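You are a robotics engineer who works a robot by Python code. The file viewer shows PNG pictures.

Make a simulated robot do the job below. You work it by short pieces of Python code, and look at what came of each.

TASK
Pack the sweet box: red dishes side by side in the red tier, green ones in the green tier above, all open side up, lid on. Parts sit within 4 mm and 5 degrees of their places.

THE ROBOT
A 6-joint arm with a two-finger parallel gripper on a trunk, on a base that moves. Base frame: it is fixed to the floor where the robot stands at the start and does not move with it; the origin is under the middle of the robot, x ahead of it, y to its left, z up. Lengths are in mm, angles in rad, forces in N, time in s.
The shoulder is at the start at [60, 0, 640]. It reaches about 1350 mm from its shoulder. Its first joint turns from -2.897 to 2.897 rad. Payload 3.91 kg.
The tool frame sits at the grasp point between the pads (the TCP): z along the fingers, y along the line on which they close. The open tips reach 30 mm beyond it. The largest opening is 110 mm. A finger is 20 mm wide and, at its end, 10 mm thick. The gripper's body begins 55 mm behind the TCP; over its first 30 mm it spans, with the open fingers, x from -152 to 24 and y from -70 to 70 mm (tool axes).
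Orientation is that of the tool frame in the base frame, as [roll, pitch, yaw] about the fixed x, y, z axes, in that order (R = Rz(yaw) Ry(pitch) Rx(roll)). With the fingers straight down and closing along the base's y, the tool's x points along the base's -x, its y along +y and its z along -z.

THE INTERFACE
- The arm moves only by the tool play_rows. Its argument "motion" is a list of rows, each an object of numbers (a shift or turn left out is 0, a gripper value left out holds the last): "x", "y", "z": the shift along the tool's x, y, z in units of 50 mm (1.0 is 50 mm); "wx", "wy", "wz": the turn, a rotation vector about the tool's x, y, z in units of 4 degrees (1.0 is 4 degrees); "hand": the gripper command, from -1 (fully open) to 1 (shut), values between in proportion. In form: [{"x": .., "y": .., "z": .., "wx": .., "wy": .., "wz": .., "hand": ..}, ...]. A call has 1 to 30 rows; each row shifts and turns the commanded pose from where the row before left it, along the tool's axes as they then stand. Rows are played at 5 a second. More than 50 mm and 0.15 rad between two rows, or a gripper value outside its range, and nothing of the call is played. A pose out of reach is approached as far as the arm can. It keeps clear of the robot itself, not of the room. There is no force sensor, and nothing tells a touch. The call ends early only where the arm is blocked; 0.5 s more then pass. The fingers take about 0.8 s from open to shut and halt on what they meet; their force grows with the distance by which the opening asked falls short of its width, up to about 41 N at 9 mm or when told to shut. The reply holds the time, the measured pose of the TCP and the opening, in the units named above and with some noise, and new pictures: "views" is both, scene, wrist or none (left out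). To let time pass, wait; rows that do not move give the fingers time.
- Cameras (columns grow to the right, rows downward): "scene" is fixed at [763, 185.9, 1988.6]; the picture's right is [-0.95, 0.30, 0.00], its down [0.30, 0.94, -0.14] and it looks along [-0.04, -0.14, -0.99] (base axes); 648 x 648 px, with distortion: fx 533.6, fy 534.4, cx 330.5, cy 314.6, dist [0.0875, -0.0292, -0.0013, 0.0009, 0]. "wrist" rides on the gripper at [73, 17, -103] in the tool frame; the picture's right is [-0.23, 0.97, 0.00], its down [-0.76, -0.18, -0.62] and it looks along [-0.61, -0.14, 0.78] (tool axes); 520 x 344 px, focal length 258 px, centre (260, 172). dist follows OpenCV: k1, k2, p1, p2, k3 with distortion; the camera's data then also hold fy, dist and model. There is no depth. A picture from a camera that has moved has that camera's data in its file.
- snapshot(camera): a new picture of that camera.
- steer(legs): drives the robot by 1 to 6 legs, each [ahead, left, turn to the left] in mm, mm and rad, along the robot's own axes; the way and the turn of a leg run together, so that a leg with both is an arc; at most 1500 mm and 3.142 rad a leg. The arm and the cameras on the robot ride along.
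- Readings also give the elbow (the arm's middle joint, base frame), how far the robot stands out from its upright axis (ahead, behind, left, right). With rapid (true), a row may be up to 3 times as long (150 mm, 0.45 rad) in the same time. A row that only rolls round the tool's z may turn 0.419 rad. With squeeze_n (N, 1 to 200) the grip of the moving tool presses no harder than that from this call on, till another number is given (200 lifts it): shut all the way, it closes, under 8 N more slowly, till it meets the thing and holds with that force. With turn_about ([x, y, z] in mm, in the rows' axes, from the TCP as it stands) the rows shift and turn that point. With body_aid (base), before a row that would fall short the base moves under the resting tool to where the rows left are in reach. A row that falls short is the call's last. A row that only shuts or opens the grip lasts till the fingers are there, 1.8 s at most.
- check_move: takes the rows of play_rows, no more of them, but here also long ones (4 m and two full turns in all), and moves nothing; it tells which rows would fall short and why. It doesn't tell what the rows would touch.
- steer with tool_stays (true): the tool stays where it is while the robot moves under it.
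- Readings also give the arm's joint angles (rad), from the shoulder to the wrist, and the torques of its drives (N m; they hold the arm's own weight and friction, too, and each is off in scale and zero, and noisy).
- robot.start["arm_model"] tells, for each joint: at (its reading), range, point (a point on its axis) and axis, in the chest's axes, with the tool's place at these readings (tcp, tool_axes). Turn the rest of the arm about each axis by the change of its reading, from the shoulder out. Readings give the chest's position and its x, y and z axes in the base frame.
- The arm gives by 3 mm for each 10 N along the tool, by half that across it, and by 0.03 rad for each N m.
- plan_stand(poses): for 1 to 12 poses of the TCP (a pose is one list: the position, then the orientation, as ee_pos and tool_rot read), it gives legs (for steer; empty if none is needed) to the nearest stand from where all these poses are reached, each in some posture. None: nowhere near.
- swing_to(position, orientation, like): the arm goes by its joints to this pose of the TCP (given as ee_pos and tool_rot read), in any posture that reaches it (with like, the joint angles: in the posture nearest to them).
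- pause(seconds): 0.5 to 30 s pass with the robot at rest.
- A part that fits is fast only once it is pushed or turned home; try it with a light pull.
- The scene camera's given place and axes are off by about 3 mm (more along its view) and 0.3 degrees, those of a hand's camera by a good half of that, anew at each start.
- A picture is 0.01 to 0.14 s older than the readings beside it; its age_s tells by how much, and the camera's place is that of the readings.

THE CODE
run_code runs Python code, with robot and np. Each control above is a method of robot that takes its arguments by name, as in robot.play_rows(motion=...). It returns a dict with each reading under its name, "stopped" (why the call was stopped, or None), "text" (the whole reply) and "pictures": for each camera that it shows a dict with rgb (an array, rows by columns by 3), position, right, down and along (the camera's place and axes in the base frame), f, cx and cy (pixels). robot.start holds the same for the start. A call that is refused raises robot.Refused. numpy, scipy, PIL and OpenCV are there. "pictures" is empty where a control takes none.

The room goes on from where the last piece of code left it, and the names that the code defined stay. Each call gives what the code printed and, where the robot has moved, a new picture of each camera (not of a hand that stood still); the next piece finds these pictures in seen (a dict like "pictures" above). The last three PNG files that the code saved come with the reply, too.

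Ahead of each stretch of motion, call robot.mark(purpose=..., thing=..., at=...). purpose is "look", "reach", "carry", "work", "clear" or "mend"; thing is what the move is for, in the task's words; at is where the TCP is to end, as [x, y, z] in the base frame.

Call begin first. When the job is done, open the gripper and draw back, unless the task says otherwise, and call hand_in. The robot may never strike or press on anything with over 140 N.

Request:
begin()

```text
The code runs in /workdir/runs/start0.
t: 0.0
ee_pos: [536.6, -185.6, 1094.2]
tool_rot: [-3.141, -0.002, -3.141]
width: 110.2
joint angles: [0.372, -0.138, 0.0, 1.67, 0.0, 1.609, -0.372]
joint torques: [2.48, -16.39, -0.05, -21.73, 0.61, -0.28, -0.41]
elbow: [26.2, 11.8, 1233.2]
robot x, y, heading: [2.4, 0.7, -0.005]
stands out: [691.0, 305.0, 305.0, 305.0]
chest position: [60.8, -0.9, 639.8]
chest axes: [[1.0, 0.0, -0.0022], [0.0, 1.0, 0.0005], [0.0022, -0.0005, 1.0]]
at 0 s; pictures: scene, wrist
```

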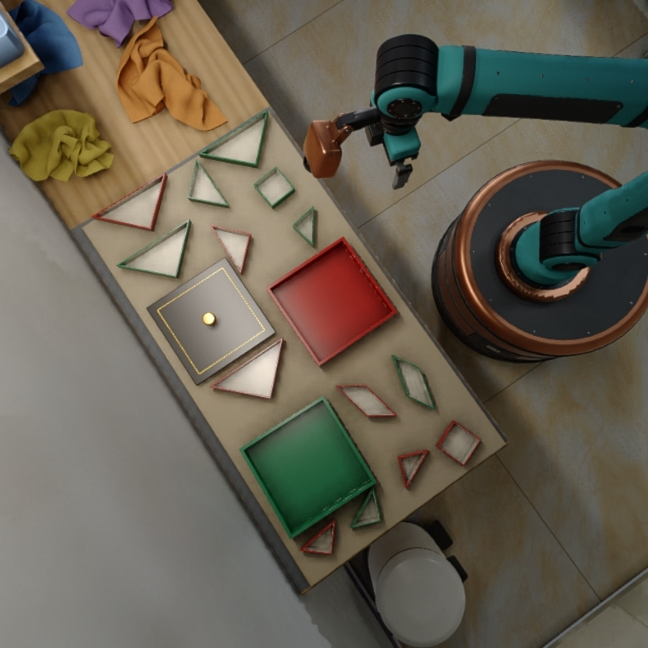

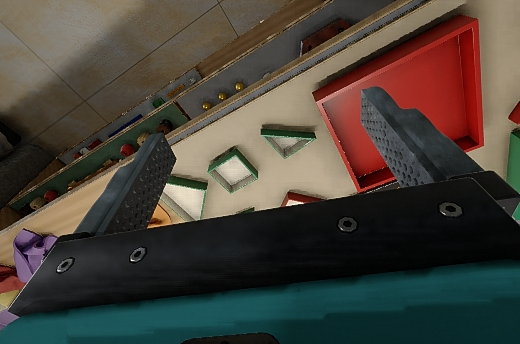

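```python
import cv2, numpy as np
from PIL import Image
print(robot.start.keys())
for k,v in robot.start.items():
    if k not in ('pictures',): print(k, v)
for c,p in robot.start['pictures'].items():
    print(c,{k:v for k,v in p.items() if k!='rgb'})
S0=robot.start['pictures']['scene']; W0=robot.start['pictures']['wrist']
im=S0['rgb']
Image.fromarray(im[90:350,70:410]).resize((1360,1040),Image.BICUBIC).save('a.png')
Image.fromarray(im[320:600,190:530]).resize((1360,1120),Image.BICUBIC).save('b.png')
Image.fromarray(W0['rgb']).resize((1560,1032),Image.BICUBIC).save('c.png')
```

```text
dict_keys(['stopped', 'text', 't', 'ee_pos', 'tool_rot', 'width', 'joint angles', 'joint torques', 'elbow', 'robot x, y, heading', 'stands out', 'chest position', 'chest axes', 'pictures', 'arm_model'])
stopped None
text t: 0.0
ee_pos: [536.6, -185.6, 1094.2]
tool_rot: [-3.141, -0.002, -3.141]
width: 110.2
joint angles: [0.372, -0.138, 0.0, 1.67, 0.0, 1.609, -0.372]
joint torques: [2.48, -16.39, -0.05, -21.73, 0.61, -0.28, -0.41]
elbow: [26.2, 11.8, 1233.2]
robot x, y, heading: [2.4, 0.7, -0.005]
stands out: [691.0, 305.0, 305.0, 305.0]
chest position: [60.8, -0.9, 639.8]
chest axes: [[1.0, 0.0, -0.0022], [0.0, 1.0, 0.0005], [0.0022, -0.0005, 1.0]]
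t 0.0
ee_pos [536.6, -185.6, 1094.2]
tool_rot [-3.141, -0.002, -3.141]
width 110.2
joint angles [0.372, -0.138, 0.0, 1.67, 0.0, 1.609, -0.372]
joint torques [2.48, -16.39, -0.05, -21.73, 0.61, -0.28, -0.41]
elbow [26.2, 11.8, 1233.2]
robot x, y, heading [2.4, 0.7, -0.005]
stands out [691.0, 305.0, 305.0, 305.0]
chest position [60.8, -0.9, 639.8]
chest axes [[1.0, 0.0, -0.0022], [0.0, 1.0, 0.0005], [0.0022, -0.0005, 1.0]]
arm_model {'at': [0.37263, -0.13823, 0.0, 1.66993, 0.00035, 1.60867, -0.37263], 'range': [[-2.86234, 2.86234], [-1.46608, 2.05949], [0.0, 0.0], [0.03491, 2.56563], [-2.86234, 2.86234], [-2.00713, 2.00713], [-3.00197, 3.00197]], 'point': [[-1.1, 0.2, -149.3], [-1.4, 0.3, 0.7], [-24.7, 9.3, 176.7], [-36.2, 13.7, 594.1], [124.9, -49.3, 647.5], [471.2, -184.7, 663.0], [471.4, -184.7, 593.0]], 'axis': [[0.0022, -0.0005, -1.0], [0.3641, 0.9314, 0.0003], [0.0, 0.0, 0.0], [0.3641, 0.9314, 0.0003], [0.9306, -0.3638, 0.0415], [0.364, 0.9314, 0.0007], [0.0035, -0.0006, -1.0]], 'slides': [False, False, False, False, False, False, False], 'tcp': [471.9, -184.8, 458.0], 'tool_axes': [[-1.0, 0.0, -0.0035], [0.0, 1.0, -0.0006], [0.0035, -0.0006, -1.0]]}
scene {'position': array([ 763. ,  185.9, 1988.6]), 'right': array([-0.9533,  0.3022,  0.    ]), 'down': array([ 0.2991,  0.9435, -0.1427]), 'along': array([-0.0431, -0.1361, -0.9898]), 'f': 533.6, 'cx': 330.5, 'cy': 314.6, 'fy': 534.4, 'dist': array([ 0.0875, -0.0292, -0.0013,  0.0009,  0.    ]), 'model': 'radial', 'age_s': 0.032}
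wrist {'position': array([ 464.9, -170.2, 1198. ]), 'right': array([2.267e-01, 9.739e-01, 7.000e-04]), 'down': array([ 0.7619, -0.1778,  0.6229]), 'along': array([ 0.6068, -0.1407, -0.7823]), 'f': 258.0, 'cx': 260.0, 'cy': 172.0, 'age_s': 0.034}
at 0 s; pictures: a.png, b.png, c.png
```

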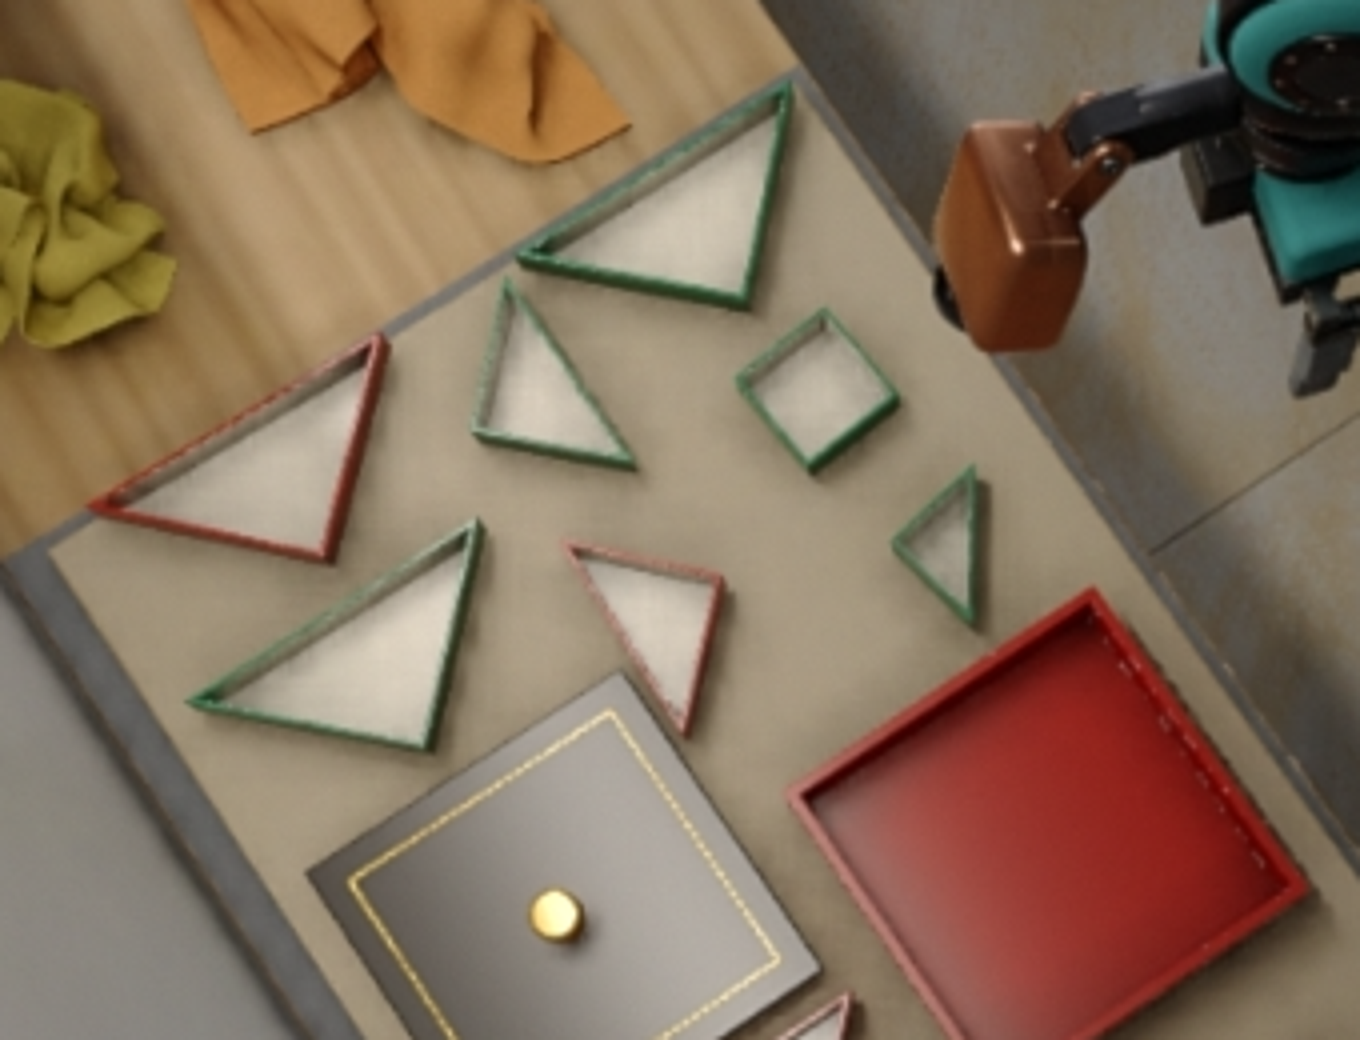

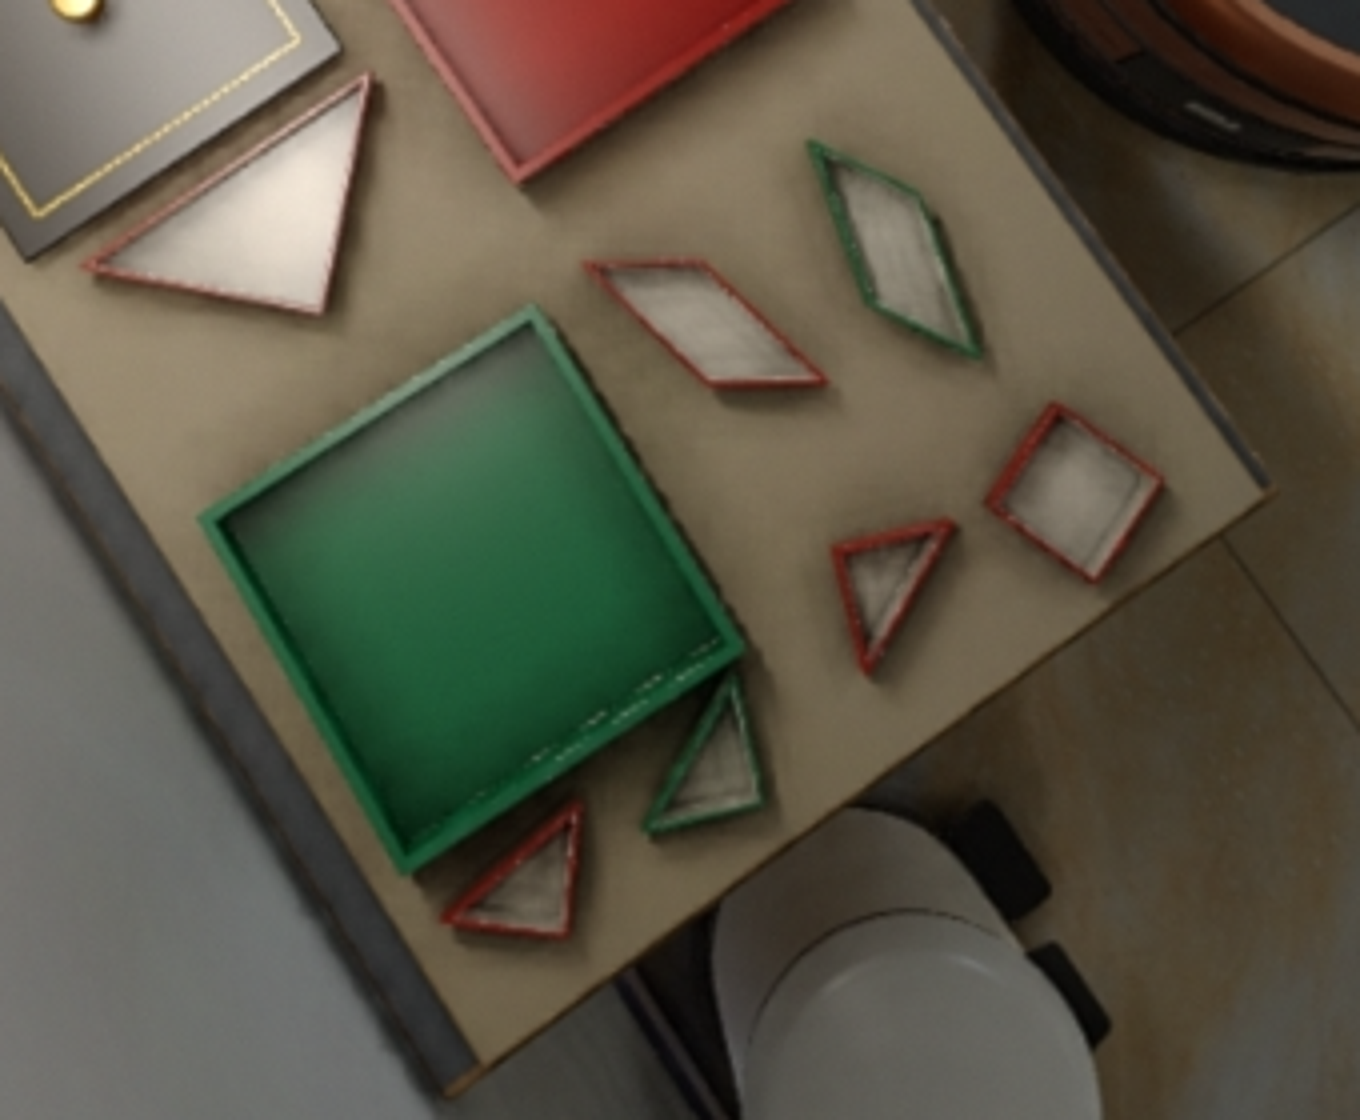

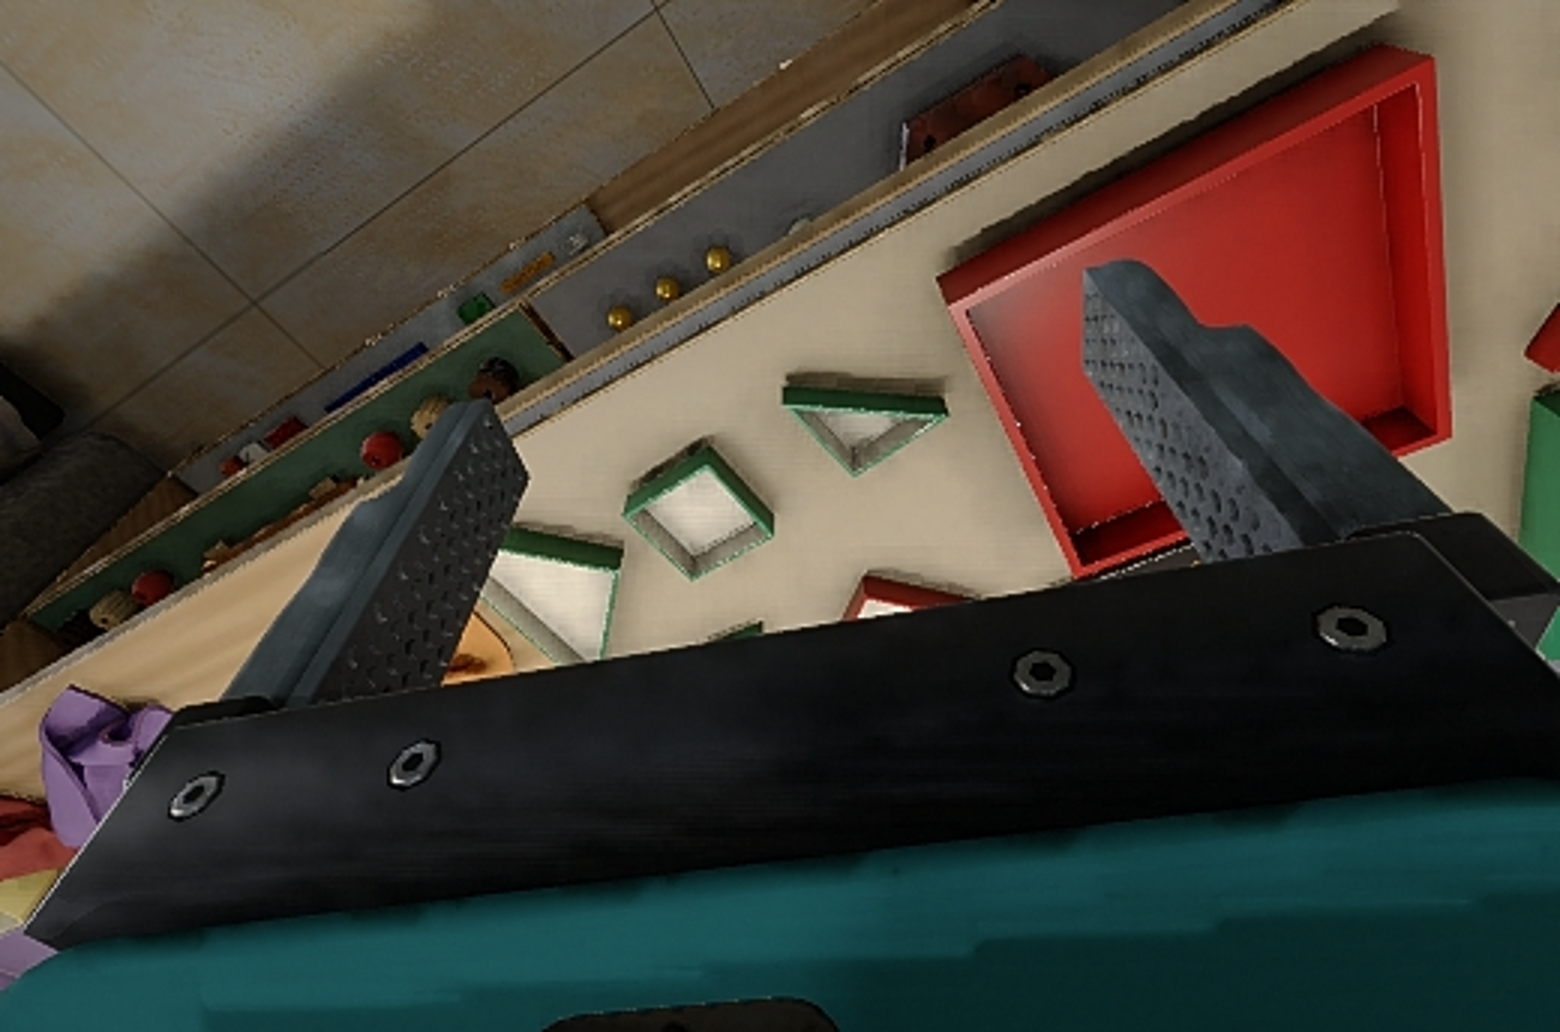

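```python
from scipy.spatial.transform import Rotation as Rot
from scipy.optimize import least_squares
np.set_printoptions(precision=2,suppress=True,linewidth=160)
def camR(c):
    R=np.array([c['right'],c['down'],c['along']],float)
    u,s,vt=np.linalg.svd(R); return u@vt
def proj(c,P):
    P=np.atleast_2d(np.array(P,float)); q=(P-c['position'])@camR(c).T
    x=q[:,0]/q[:,2]; y=q[:,1]/q[:,2]
    if c.get('dist') is not None:
        k1,k2,p1,p2,k3=c['dist']; r2=x*x+y*y; g=1+k1*r2+k2*r2*r2+k3*r2**3
        x,y=x*g+2*p1*x*y+p2*(r2+2*x*x), y*g+p1*(r2+2*y*y)+2*p2*x*y
    return np.c_[c['f']*x+c['cx'], c.get('fy',c['f'])*y+c['cy']]
def ray(c,uv):
    uv=np.atleast_2d(np.array(uv,float))
    K=np.array([[c['f'],0,c['cx']],[0,c.get('fy',c['f']),c['cy']],[0,0,1]])
    d=c.get('dist'); d=np.zeros(5) if d is None else np.array(d,float)
    n=cv2.undistortPoints(uv.reshape(-1,1,2),K,d).reshape(-1,2)
    r=np.c_[n,np.ones(len(n))]@camR(c); return r/np.linalg.norm(r,axis=1)[:,None]
def onz(c,uv,z):
    r=ray(c,uv); t=(z-c['position'][2])/r[:,2]; return c['position']+r*t[:,None]
def tri(obs):
    A=np.zeros((3,3));b=np.zeros(3)
    for c,uv in obs:
        r=ray(c,uv)[0]; M=np.eye(3)-np.outer(r,r); A+=M; b+=M@c['position']
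    P=np.linalg.solve(A,b)
    return P,[ (proj(c,P)[0]-uv) for c,uv in obs]
def avg(cam,n=6):
    ps=[robot.snapshot(camera=cam) for i in range(n)]
    cs=[p['pictures'][cam] for p in ps]
    c=dict(cs[0]); c['rgb']=np.mean([x['rgb'].astype(float) for x in cs],0).round().astype(np.uint8)
    for k in ('position','right','down','along'): c[k]=np.mean([x[k] for x in cs],0)
    return c,ps
S1,ps=avg('scene',8); W1,pw=avg('wrist',8)
print(ps[0].keys(), ps[-1]['text'])
print([p['pictures']['wrist']['position'] for p in pw])
print(np.std([p['pictures']['scene']['rgb'].astype(float) for p in ps],0).mean())
A=lambda x,y:np.array([(x+.5)/4-.5+70,(y+.5)/4-.5+90]); B=lambda x,y:np.array([(x+.5)/4-.5+190,(y+.5)/4-.5+320]); C=lambda x,y:np.array([(x+.5)/3-.5,(y+.5)/3-.5])
for nm,s,w in [('red1',A(1093,588),C(947,305)),('red2',A(1310,887),C(1434,57)),('red3',B(518,184),C(1450,437)),('red4',A(787,796),C(1076,578)),
 ('st1',A(973,465),C(783,403)),('st2',A(973,628),C(948,412)),('st3',A(892,545),C(856,476)),
 ('sq1',A(825,309),C(624,516)),('sq2',A(900,398),C(706,461)),('sq3',A(812,470),C(773,533)),('sq4',A(736,381),C(693,579))]:
    print(nm,*tri([(S1,s),(W1,w)]))
```

```text
dict_keys(['stopped', 'text', 'taken', 'pictures']) taken
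[array([ 464.9, -170.2, 1198. ]), array([ 464.9, -170.2, 1198. ]), array([ 464.9, -170.2, 1198. ]), array([ 464.9, -170.2, 1198. ]), array([ 464.9, -170.2, 1198. ]), array([ 464.9, -170.2, 1198. ]), array([ 464.9, -170.2, 1198. ]), array([ 464.9, -170.2, 1198. ])]
0.715806574529672
red1 [ 633.32 -127.92  841.32] [array([0.65, 0.54]), array([-0.94,  0.97])]
red2 [571.92  67.2  848.21] [array([1.2 , 0.25]), array([-1.89,  2.39])]
red3 [767.9  127.72 845.93] [array([0.96, 0.47]), array([-1.32,  1.06])]
red4 [828.54 -66.84 844.93] [array([0.38, 0.38]), array([-0.51,  0.39])]
st1 [ 675.16 -219.3   828.43] [array([0.48, 0.7 ]), array([-0.92,  0.67])]
st2 [ 703.   -131.07  825.64] [array([0.41, 0.41]), array([-0.6 ,  0.52])]
st3 [ 732.23 -188.61  829.  ] [array([0.51, 0.69]), array([-0.86,  0.64])]
sq1 [ 728.6  -330.92  829.78] [array([0.24, 0.74]), array([-0.84,  0.39])]
sq2 [ 703.17 -270.82  826.29] [array([0.16, 0.33]), array([-0.39,  0.23])]
sq3 [ 762.87 -244.9   828.65] [array([0.13, 0.23]), array([-0.26,  0.16])]
sq4 [ 788.67 -305.67  829.4 ] [array([0.29, 0.73]), array([-0.77,  0.41])]
at 0 s; pictures: none, as the robot has not moved
```

```python
def ortho(c,z,x0,x1,y0,y1,s=3,interp=cv2.INTER_CUBIC):
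    # picture: up = +x, left=+y
    xs=x1-(np.arange(int((x1-x0)*s))+.5)/s; ys=y1-(np.arange(int((y1-y0)*s))+.5)/s
    X,Y=np.meshgrid(xs,ys,indexing='ij')
    uv=proj(c,np.c_[X.ravel(),Y.ravel(),np.full(X.size,z)]).astype(np.float32)
    return cv2.remap(c['rgb'],uv[:,0].reshape(X.shape),uv[:,1].reshape(X.shape),interp)
o=ortho(S1,828,380,1200,-560,720,1.25)
Image.fromarray(o).save('a.png')
w=W1['rgb']
Image.fromarray(w[70:210,150:350]).resize((1600,1120),Image.BICUBIC).save('b.png')
Image.fromarray(w[0:200,300:520]).resize((1320,1200),Image.BICUBIC).save('c.png')
```

```text
at 0 s; pictures: a.png, b.png, c.png
```

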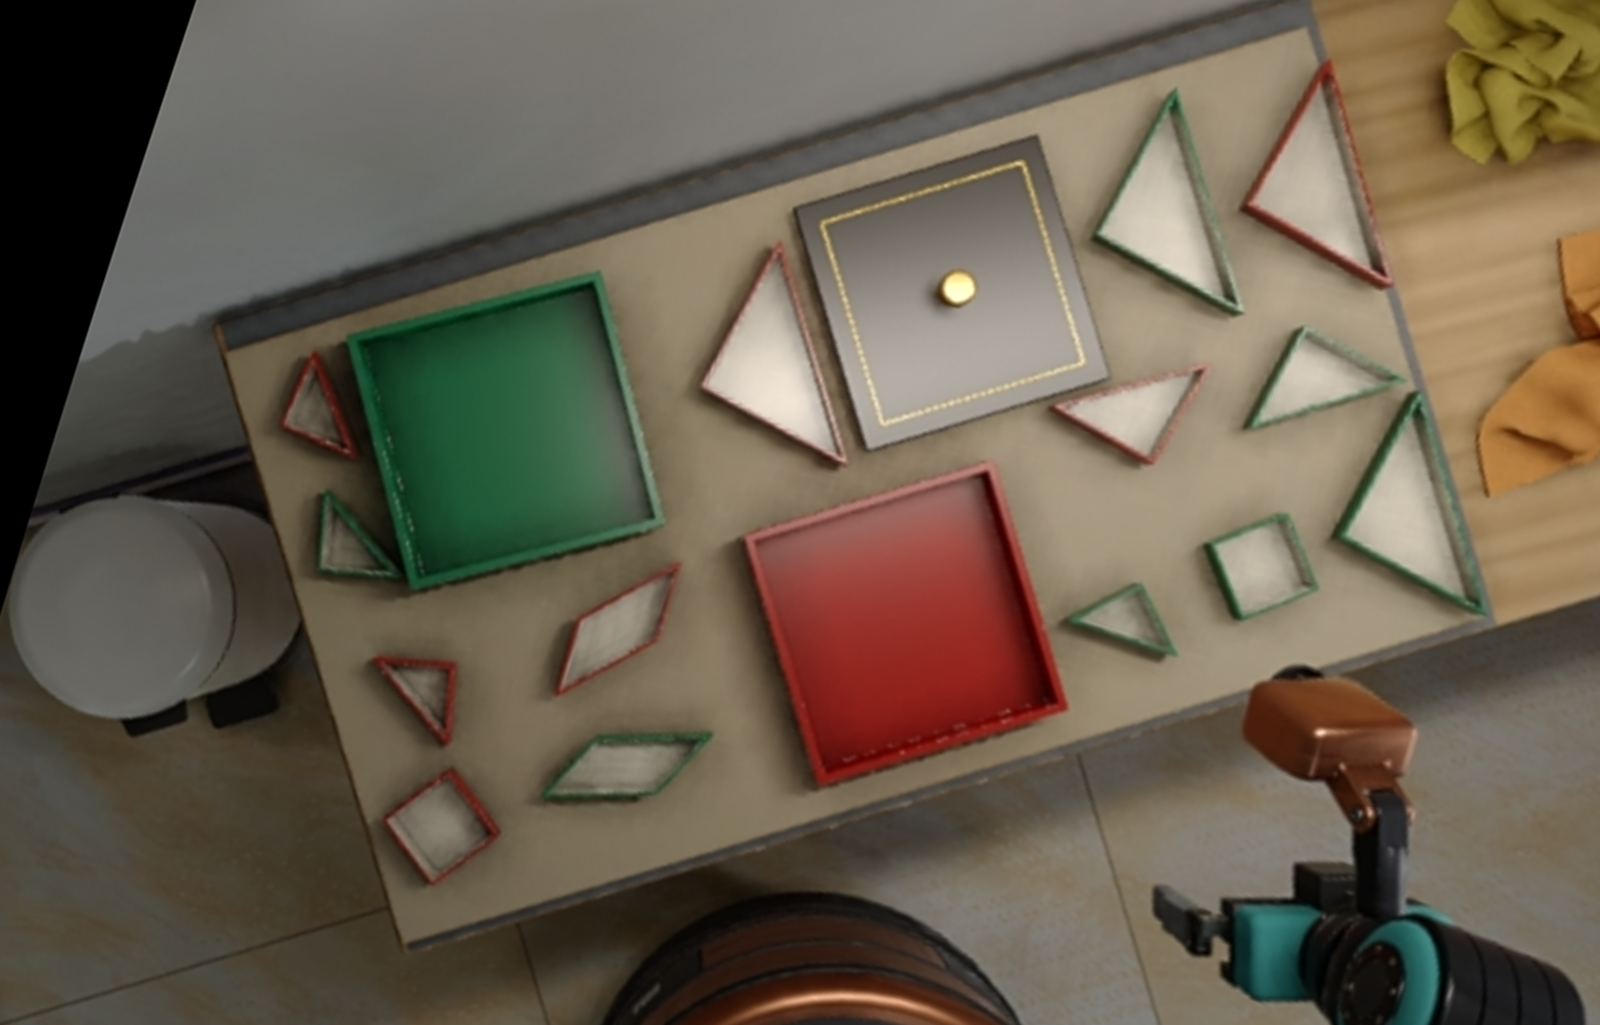

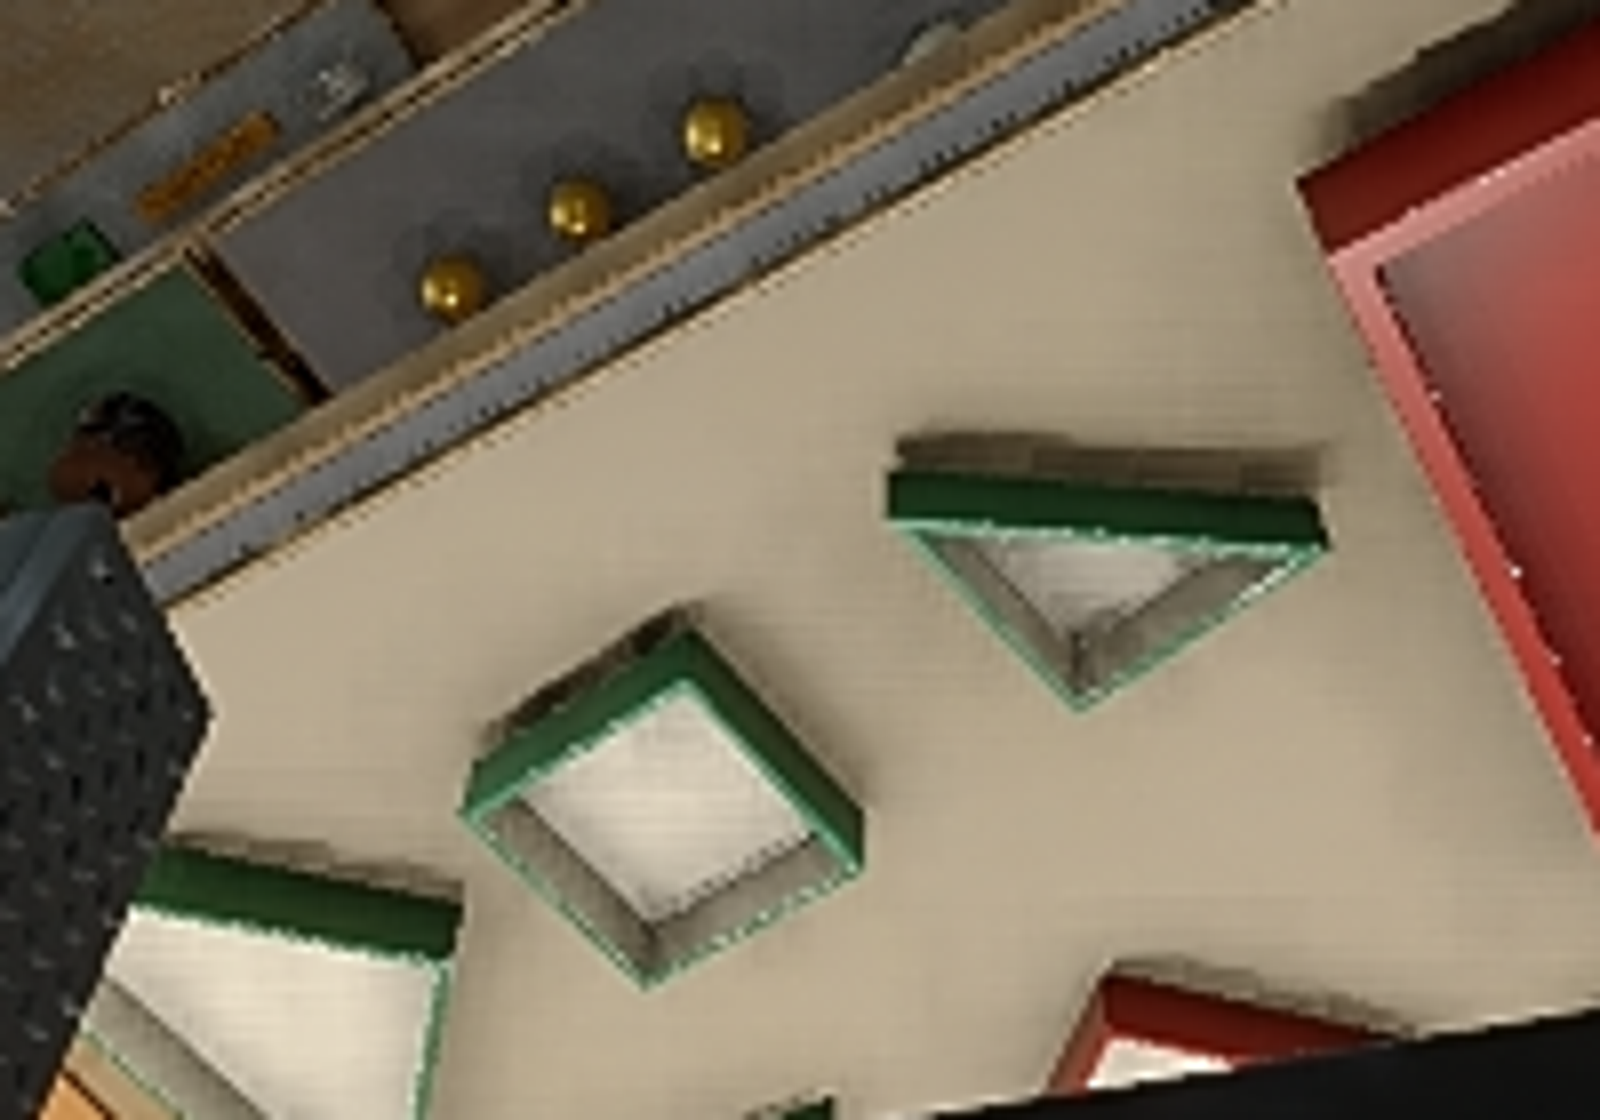

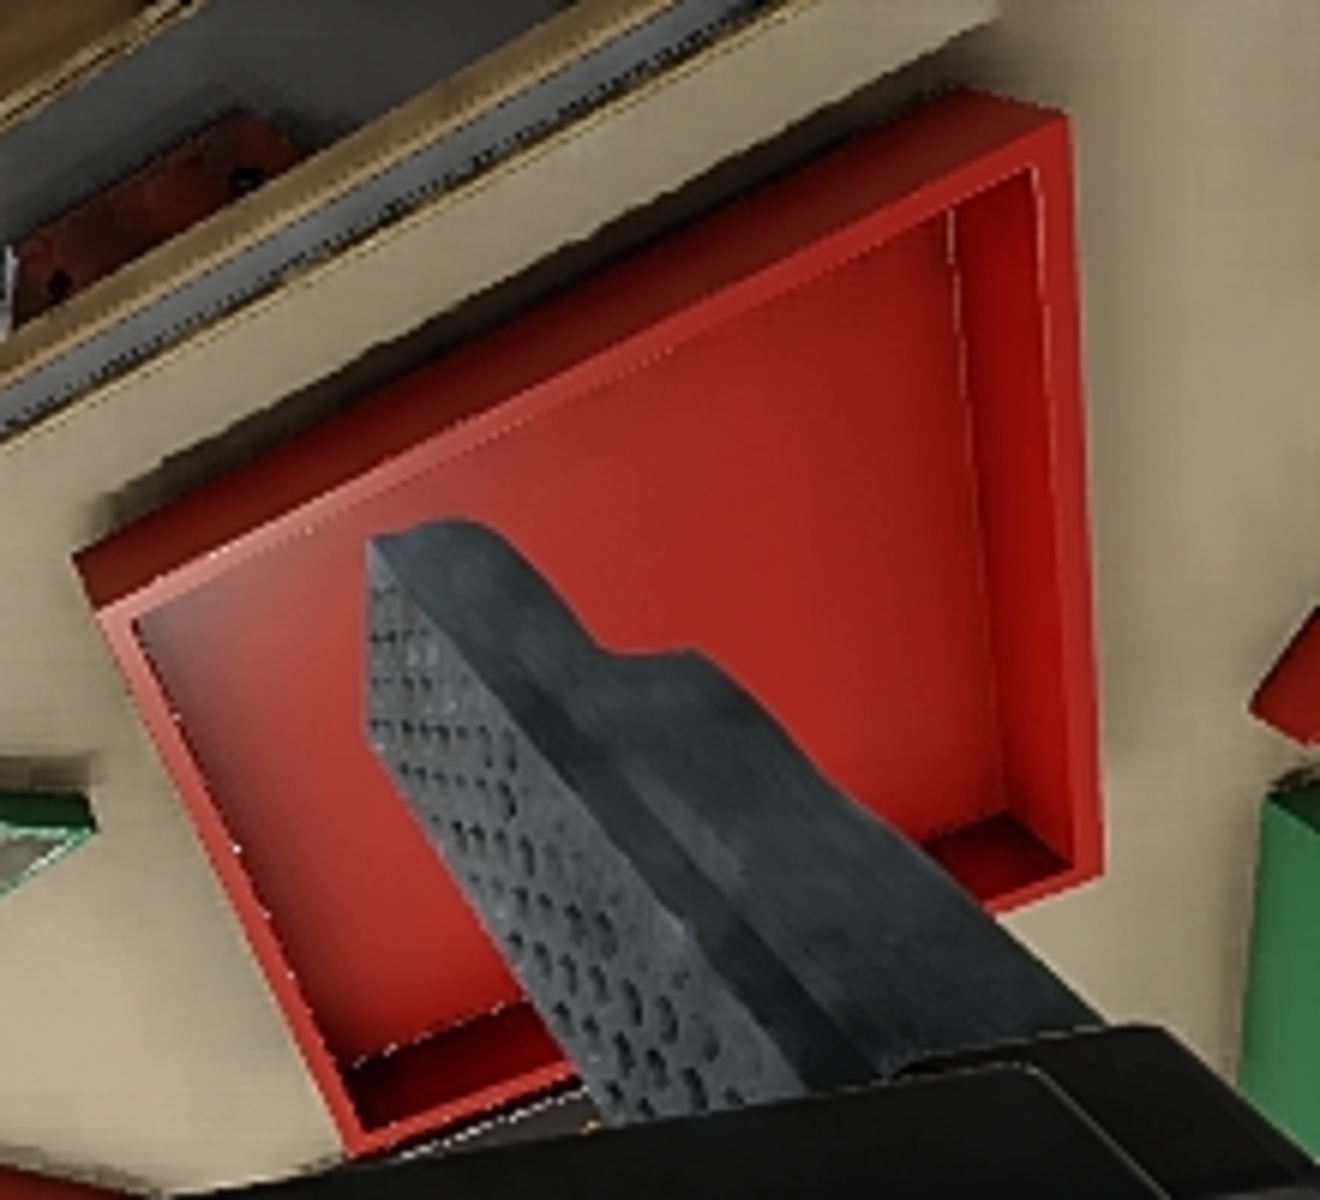

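```python
b=lambda x,y:np.array([(x+.5)/8-.5+150,(y+.5)/8-.5+70]); cc=lambda x,y:np.array([(x+.5)/6-.5+300,(y+.5)/6-.5])
def height(c,top,zt,bot):
    P=onz(c,top,zt)[0]
    zs=np.arange(zt-60,zt,0.1); uv=proj(c,np.c_[np.full(len(zs),P[0]),np.full(len(zs),P[1]),zs]); d=np.linalg.norm(uv-bot,axis=1); i=d.argmin()
    return P,zs[i],d[i]
print(height(W1,cc(1068,115),845,cc(965,87)))
print(height(W1,cc(97,612),845,cc(72,556)))
print('inner',height(W1,cc(1073,865),845,cc(1008,812)))
print('inner',height(W1,cc(358,1130),845,cc(343,1072)))
print('dish',height(W1,b(888,520),828,b(888,472)))
print('dish',height(W1,b(1332,547),828,b(1315,503)))
print('dish',height(W1,b(864,868),828,b(863,815)))
print('dish',height(W1,b(688,682),828,b(688,628)))
print('dish in',height(W1,b(648,972),828,b(652,920)))
print('dish ',height(W1,b(455,958),828,b(463,906)))
out=onz(W1,[cc(97,612),cc(1068,115),cc(1103,875),cc(352,1158)],845); inn=onz(W1,[cc(133,622),cc(1034,167),cc(1073,865),cc(358,1130)],845)
print(out,np.linalg.norm(out-np.roll(out,1,0),axis=1)); print(inn,np.linalg.norm(inn-np.roll(inn,1,0),axis=1))
q=onz(W1,[b(888,520),b(1332,547),b(1080,712)],828); print(q,np.linalg.norm(q-np.roll(q,1,0),axis=1))
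q=onz(W1,[b(460,812),b(688,682),b(864,868),b(646,992)],828); print(q,np.linalg.norm(q-np.roll(q,1,0),axis=1))
Image.fromarray(ortho(S1,828,620,1180,-520,-100,2.5)).save('a.png')
Image.fromarray(ortho(S1,828,460,960,120,520,3)).save('b.png')
Image.fromarray(ortho(S1,828,540,1120,-200,200,2.5)).save('c.png')
```

```text
(array([570.78,  70.8 , 845.  ]), np.float64(811.200000000006), np.float64(0.5396530631061344))
(array([ 630.93, -126.35,  845.  ]), np.float64(809.4000000000055), np.float64(0.27405543233142643))
inner (array([761.99, 121.9 , 845.  ]), np.float64(817.3000000000073), np.float64(0.04853042826440479))
inner (array([816.66, -64.33, 845.  ]), np.float64(819.3000000000078), np.float64(1.6826150157352686))
dish (array([ 675.5 , -218.01,  828.  ]), np.float64(807.9000000000091), np.float64(0.029274983067853092))
dish (array([ 702.66, -129.78,  828.  ]), np.float64(809.5000000000094), np.float64(0.30252530339159256))
dish (array([ 764.95, -244.46,  828.  ]), np.float64(808.1000000000091), np.float64(0.19424940407566965))
dish (array([ 704.97, -269.49,  828.  ]), np.float64(807.0000000000089), np.float64(0.8610179102649433))
dish in (array([ 785.07, -303.33,  828.  ]), np.float64(809.0000000000093), np.float64(0.34289946522883596))
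dish  (array([ 770.05, -347.45,  828.  ]), np.float64(809.2000000000094), np.float64(0.5411391581099801))
[[ 630.93 -126.35  845.  ]
 [ 570.78   70.8   845.  ]
 [ 767.29  130.7   845.  ]
 [ 828.29  -66.08  845.  ]] [206.35 206.12 205.43 206.01]
[[ 635.43 -118.15  845.  ]
 [ 579.17   66.71  845.  ]
 [ 761.99  121.9   845.  ]
 [ 816.66  -64.33  845.  ]] [189.05 193.24 190.96 194.1 ]
[[ 675.5  -218.01  828.  ]
 [ 702.66 -129.78  828.  ]
 [ 732.26 -187.78  828.  ]] [64.31 92.31 65.11]
[[ 727.76 -330.46  828.  ]
 [ 704.97 -269.49  828.  ]
 [ 764.95 -244.46  828.  ]
 [ 791.35 -305.78  828.  ]] [68.2  65.09 65.   66.77]
at 0 s; pictures: a.png, b.png, c.png
```

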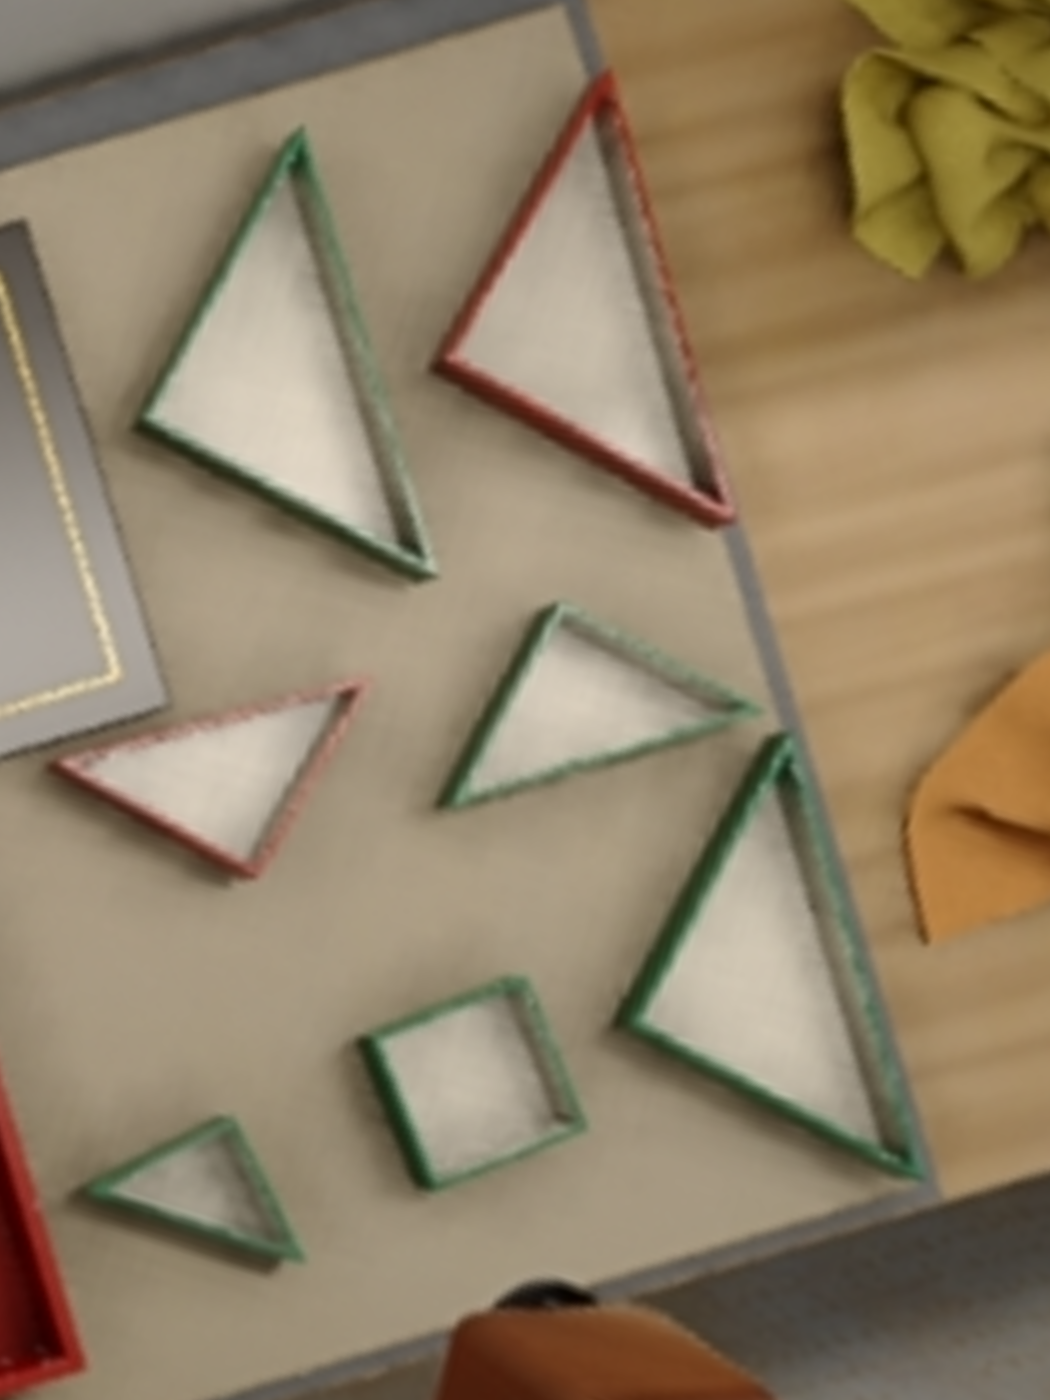

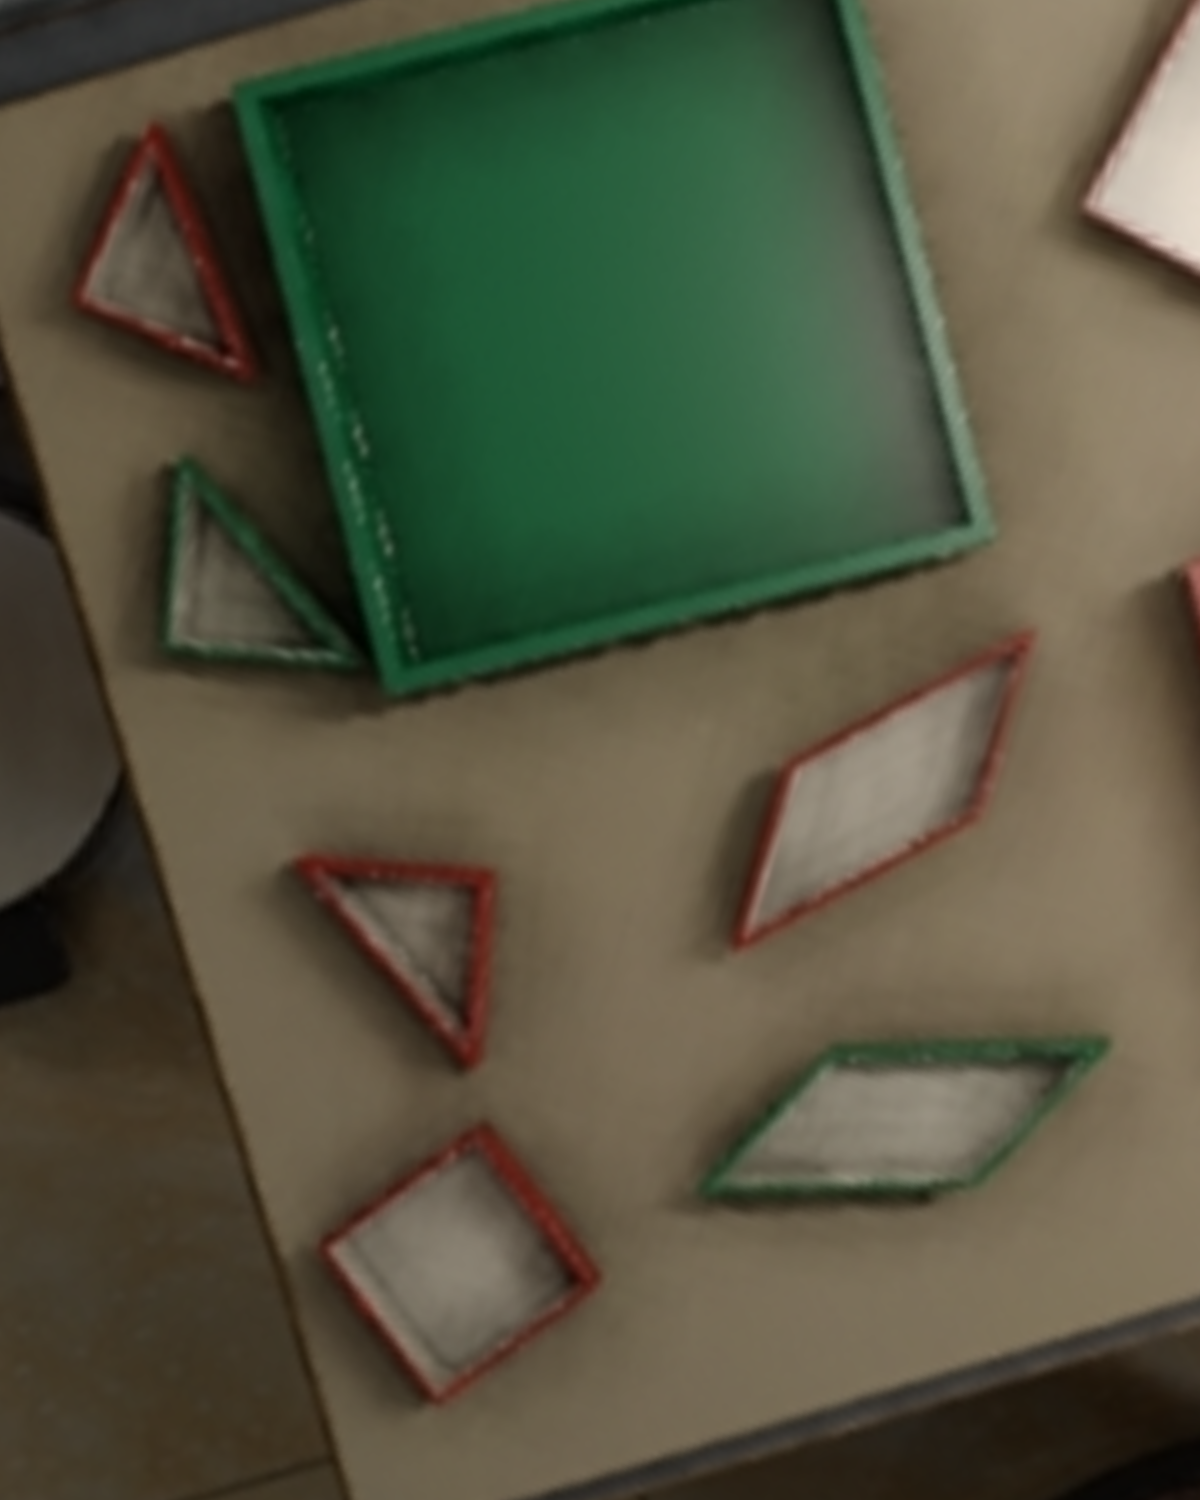

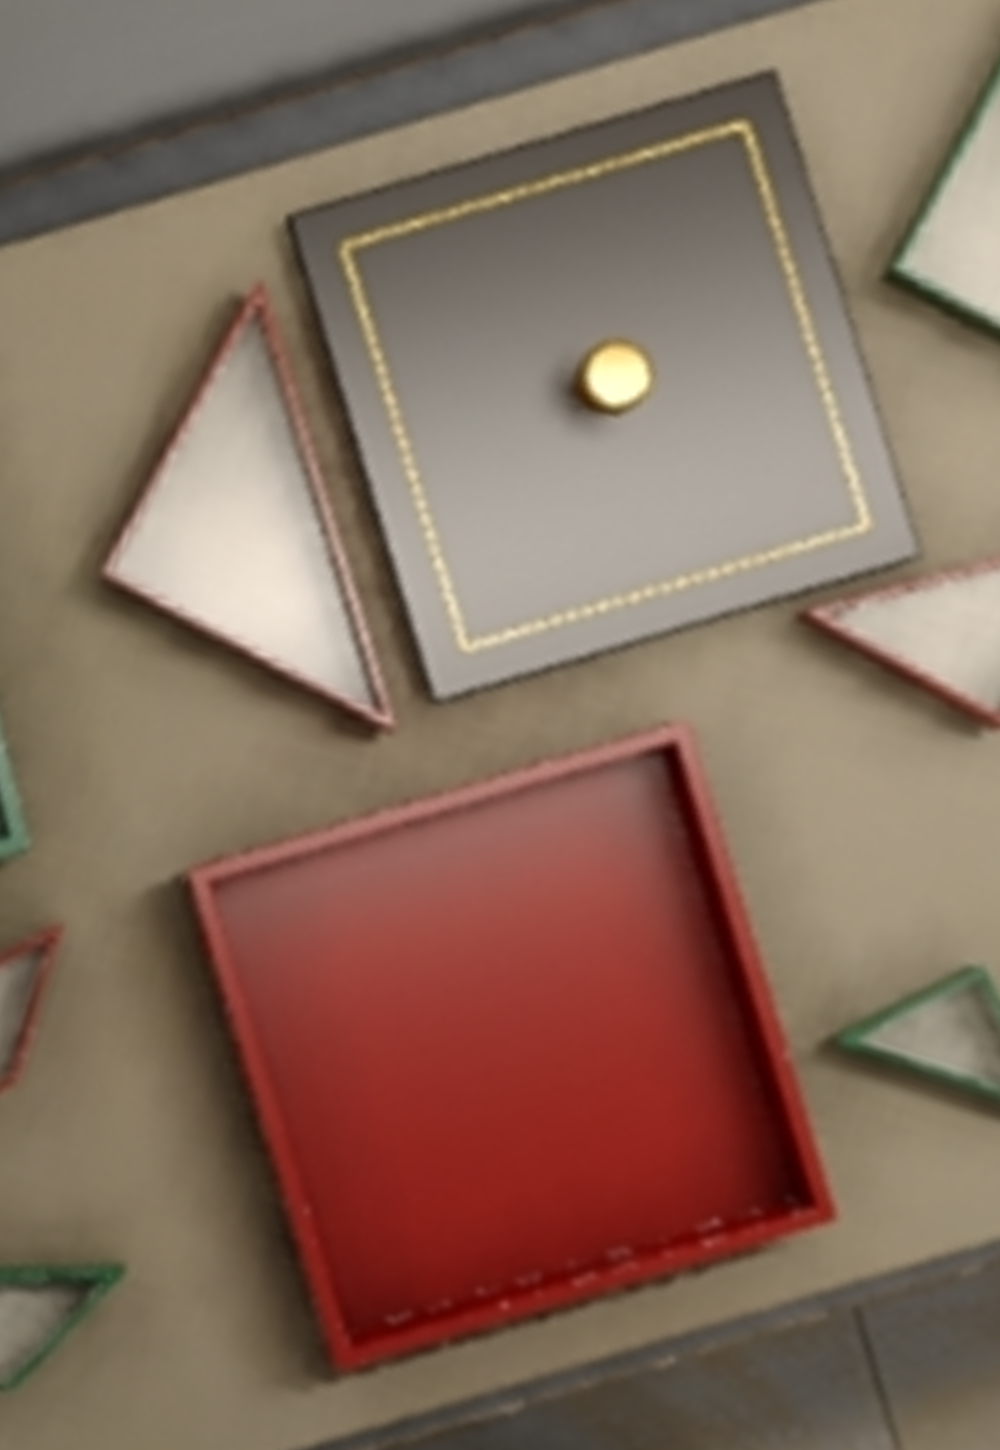

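```python
from scipy.optimize import minimize
from scipy import ndimage as ndi
def R2(a): return np.array([[np.cos(a),-np.sin(a)],[np.sin(a),np.cos(a)]])
def inset(P,d):
    P=np.array(P,float); n=len(P); E=np.roll(P,-1,0)-P; E/=np.linalg.norm(E,axis=1)[:,None]; Nn=np.c_[-E[:,1],E[:,0]]
    d=np.broadcast_to(d,(n,)); off=(Nn*P).sum(1)+d
    return np.array([np.linalg.solve([Nn[i-1],Nn[i]],[off[i-1],off[i]]) for i in range(n)])
# nominal shapes (CCW, units of N/4), centroid at origin
def cen(P): P=np.array(P,float); return P-P.mean(0)
r2=np.sqrt(2)
NOM={'L':cen([(-2,0),(2,0),(0,2)]),'M':cen([(-r2,0),(r2,0),(0,r2)]),'T':cen([(-1,0),(1,0),(0,1)]),
     'Q':cen([(0,0),(r2,0),(r2,r2),(0,r2)]),'P':cen([(0,0),(2,0),(3,1),(1,1)])}
G=dict(N=191.5,c=0.7,t=3.0,h=20.0)
def shape(k,d=0,G=G): return inset(NOM[k]*G['N']/4,G['c']+d)
def place(P,p): return P@R2(p[2]).T+np.array(p[:2])
def z3(P,z): return np.c_[P,np.full(len(P),z)]
def fitpose(k,V):
    V=np.array(V,float)
    if np.cross(V[1]-V[0],V[2]-V[1])<0: V=V[::-1]
    best=None; S=shape(k)
    for s in range(len(V)):
        W=np.roll(V,s,0); a=S-S.mean(0); b_=W-W.mean(0); th=np.arctan2(np.cross(a,b_).sum(),(a*b_).sum())
        t=W.mean(0)-R2(th)@S.mean(0); e=np.abs(place(S,[*t,th])-W).max()
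        if best is None or e<best[0]-1e-6: best=(e,np.array([*t,th]))
    return best[1]
O=lambda pts:[(1200-(v+.5)/1.25,720-(u+.5)/1.25) for u,v in pts]
init={'rL1':O([(780,242),(701,387),(846,466)]),'rL2':O([(1330,61),(1243,207),(1393,286)]),'rM':O([(1051,408),(1209,366),(1151,464)]),
'rT1':O([(314,352),(281,426),(357,459)]),'rT2':O([(373,657),(458,662),(446,746)]),'rQ':O([(452,768),(383,821),(433,885),(500,833)]),'rP':O([(681,564),(577,621),(556,696),(659,640)]),
'gL1':O([(1176,89),(1095,237),(1244,314)]),'gL2':O([(1419,392),(1338,536),(1486,614)]),'gM':O([(1304,326),(1245,430),(1407,381)]),
'gT1':O([(1067,622),(1140,583),(1176,656)]),'gT2':O([(326,490),(318,575),(402,578)]),'gQ':O([(1207,545),(1287,514),(1319,589),(1239,619)]),'gP':O([(541,798),(596,735),(713,732),(656,795)])}
import warnings; warnings.filterwarnings('ignore')
pose0={n:fitpose(n[1],V) for n,V in init.items()}
def sdpoly(uv,X,Y):
    # signed distance (inside positive) of convex polygon
    if np.cross(uv[1]-uv[0],uv[2]-uv[1])<0: uv=uv[::-1]
    E=np.roll(uv,-1,0)-uv; E/=np.linalg.norm(E,axis=1)[:,None]+1e-12
    return np.min([-(X-p[0])*e[1]+(Y-p[1])*e[0] for p,e in zip(uv,E)],0)
from scipy.spatial import ConvexHull
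def chroma(im,col):
    f=im.astype(float)+8
    return np.log(f[...,0]/f[...,1])*(1 if col=='r' else -1)
def fit_scene(c,n,p0,zt,free=False,sig=0.75):
    k=n[1]; ch=chroma(c['rgb'],n[0])
    uv=proj(c,z3(place(shape(k),p0),zt)); x0,y0=(uv.min(0)-9).astype(int); x1,y1=(uv.max(0)+10).astype(int)
    ss=3; X,Y=np.meshgrid(x0-.5+(np.arange((x1-x0)*ss)+.5)/ss,y0-.5+(np.arange((y1-y0)*ss)+.5)/ss)
    I=ch[y0:y1,x0:x1]
    def ren(p,dc=0):
        o=place(shape(k,dc),p); i_=place(shape(k,dc+G['t']),p)
        a=np.r_[proj(c,z3(o,zt)),proj(c,z3(o,zt-G['h']))]; h=a[ConvexHull(a).vertices]
        out=np.clip(sdpoly(h,X,Y)*ss+.5,0,1); rim=np.clip(sdpoly(proj(c,z3(o,zt)),X,Y)*ss+.5,0,1); inn=np.clip(sdpoly(proj(c,z3(i_,zt)),X,Y)*ss+.5,0,1)
        f=lambda m:ndi.gaussian_filter(m,sig*ss)[1::ss,1::ss]
        return f(out-inn),f(inn)
    m0,_=ren(p0); M=ndi.binary_dilation(m0>0.1,iterations=2)
    def res(q):
        a,b_=ren([q[0],q[1],q[2]/100],q[3] if free else 0); A_=np.c_[a[M],b_[M],np.ones(M.sum())]
        return A_@np.linalg.lstsq(A_,I[M],rcond=None)[0]-I[M]
    q=[p0[0],p0[1],p0[2]*100]+([0] if free else [])
    q0=np.array(q); s=least_squares(lambda d:res(q0+d-1),np.ones(len(q)),diff_step=0.05,loss='soft_l1',f_scale=0.1); q=q0+s.x-1
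    return np.array([q[0],q[1],q[2]/100]),(q[3] if free else 0)
poseS={}
for n in pose0:
    p,dc=fit_scene(S1,n,pose0[n],828,True); poseS[n]=p; print(n,p[:2],round(np.degrees(p[2]),1),round(dc,2),(p-pose0[n])[:2])
```

```text
rL1 [907.79 100.53] 16.5 -1.01 [0.15 1.59]
rL2 [1053.25 -339.23] 15.1 -0.45 [ 1.35 -1.1 ]
rM [ 871.33 -190.3 ] 105.4 -0.37 [ 1.73 -0.33]
rT1 [870.36 467.89] 21.1 -0.68 [0.58 2.29]
rT2 [647.64 381.96] -139.5 -0.25 [-1.21  2.79]
rQ [537.07 368.63] 126.4 -0.52 [-1.13  2.63]
rP [695.82 226.76] 118.5 -0.52 [0.42 1.76]
gL1 [1031.57 -218.75] 16.6 -0.0 [ 2.59 -0.88]
gL2 [ 788.33 -414.53] 16.6 0.03 [-0.11 -2.54]
gM [ 896.89 -338.29] -73.2 -0.17 [ 0.62 -2.92]
gT1 [ 702.7  -184.37] -108.2 -0.38 [-0.51 -1.88]
gT2 [762.53 442.43] 40.9 -0.42 [0.98 1.86]
gQ [ 746.41 -292.81] -67.9 0.16 [ 0.21 -2.01]
gP [585.99 219.82] -88.8 -0.23 [-1.61  1.42]
at 0 s; pictures: none, as the robot has not moved
```

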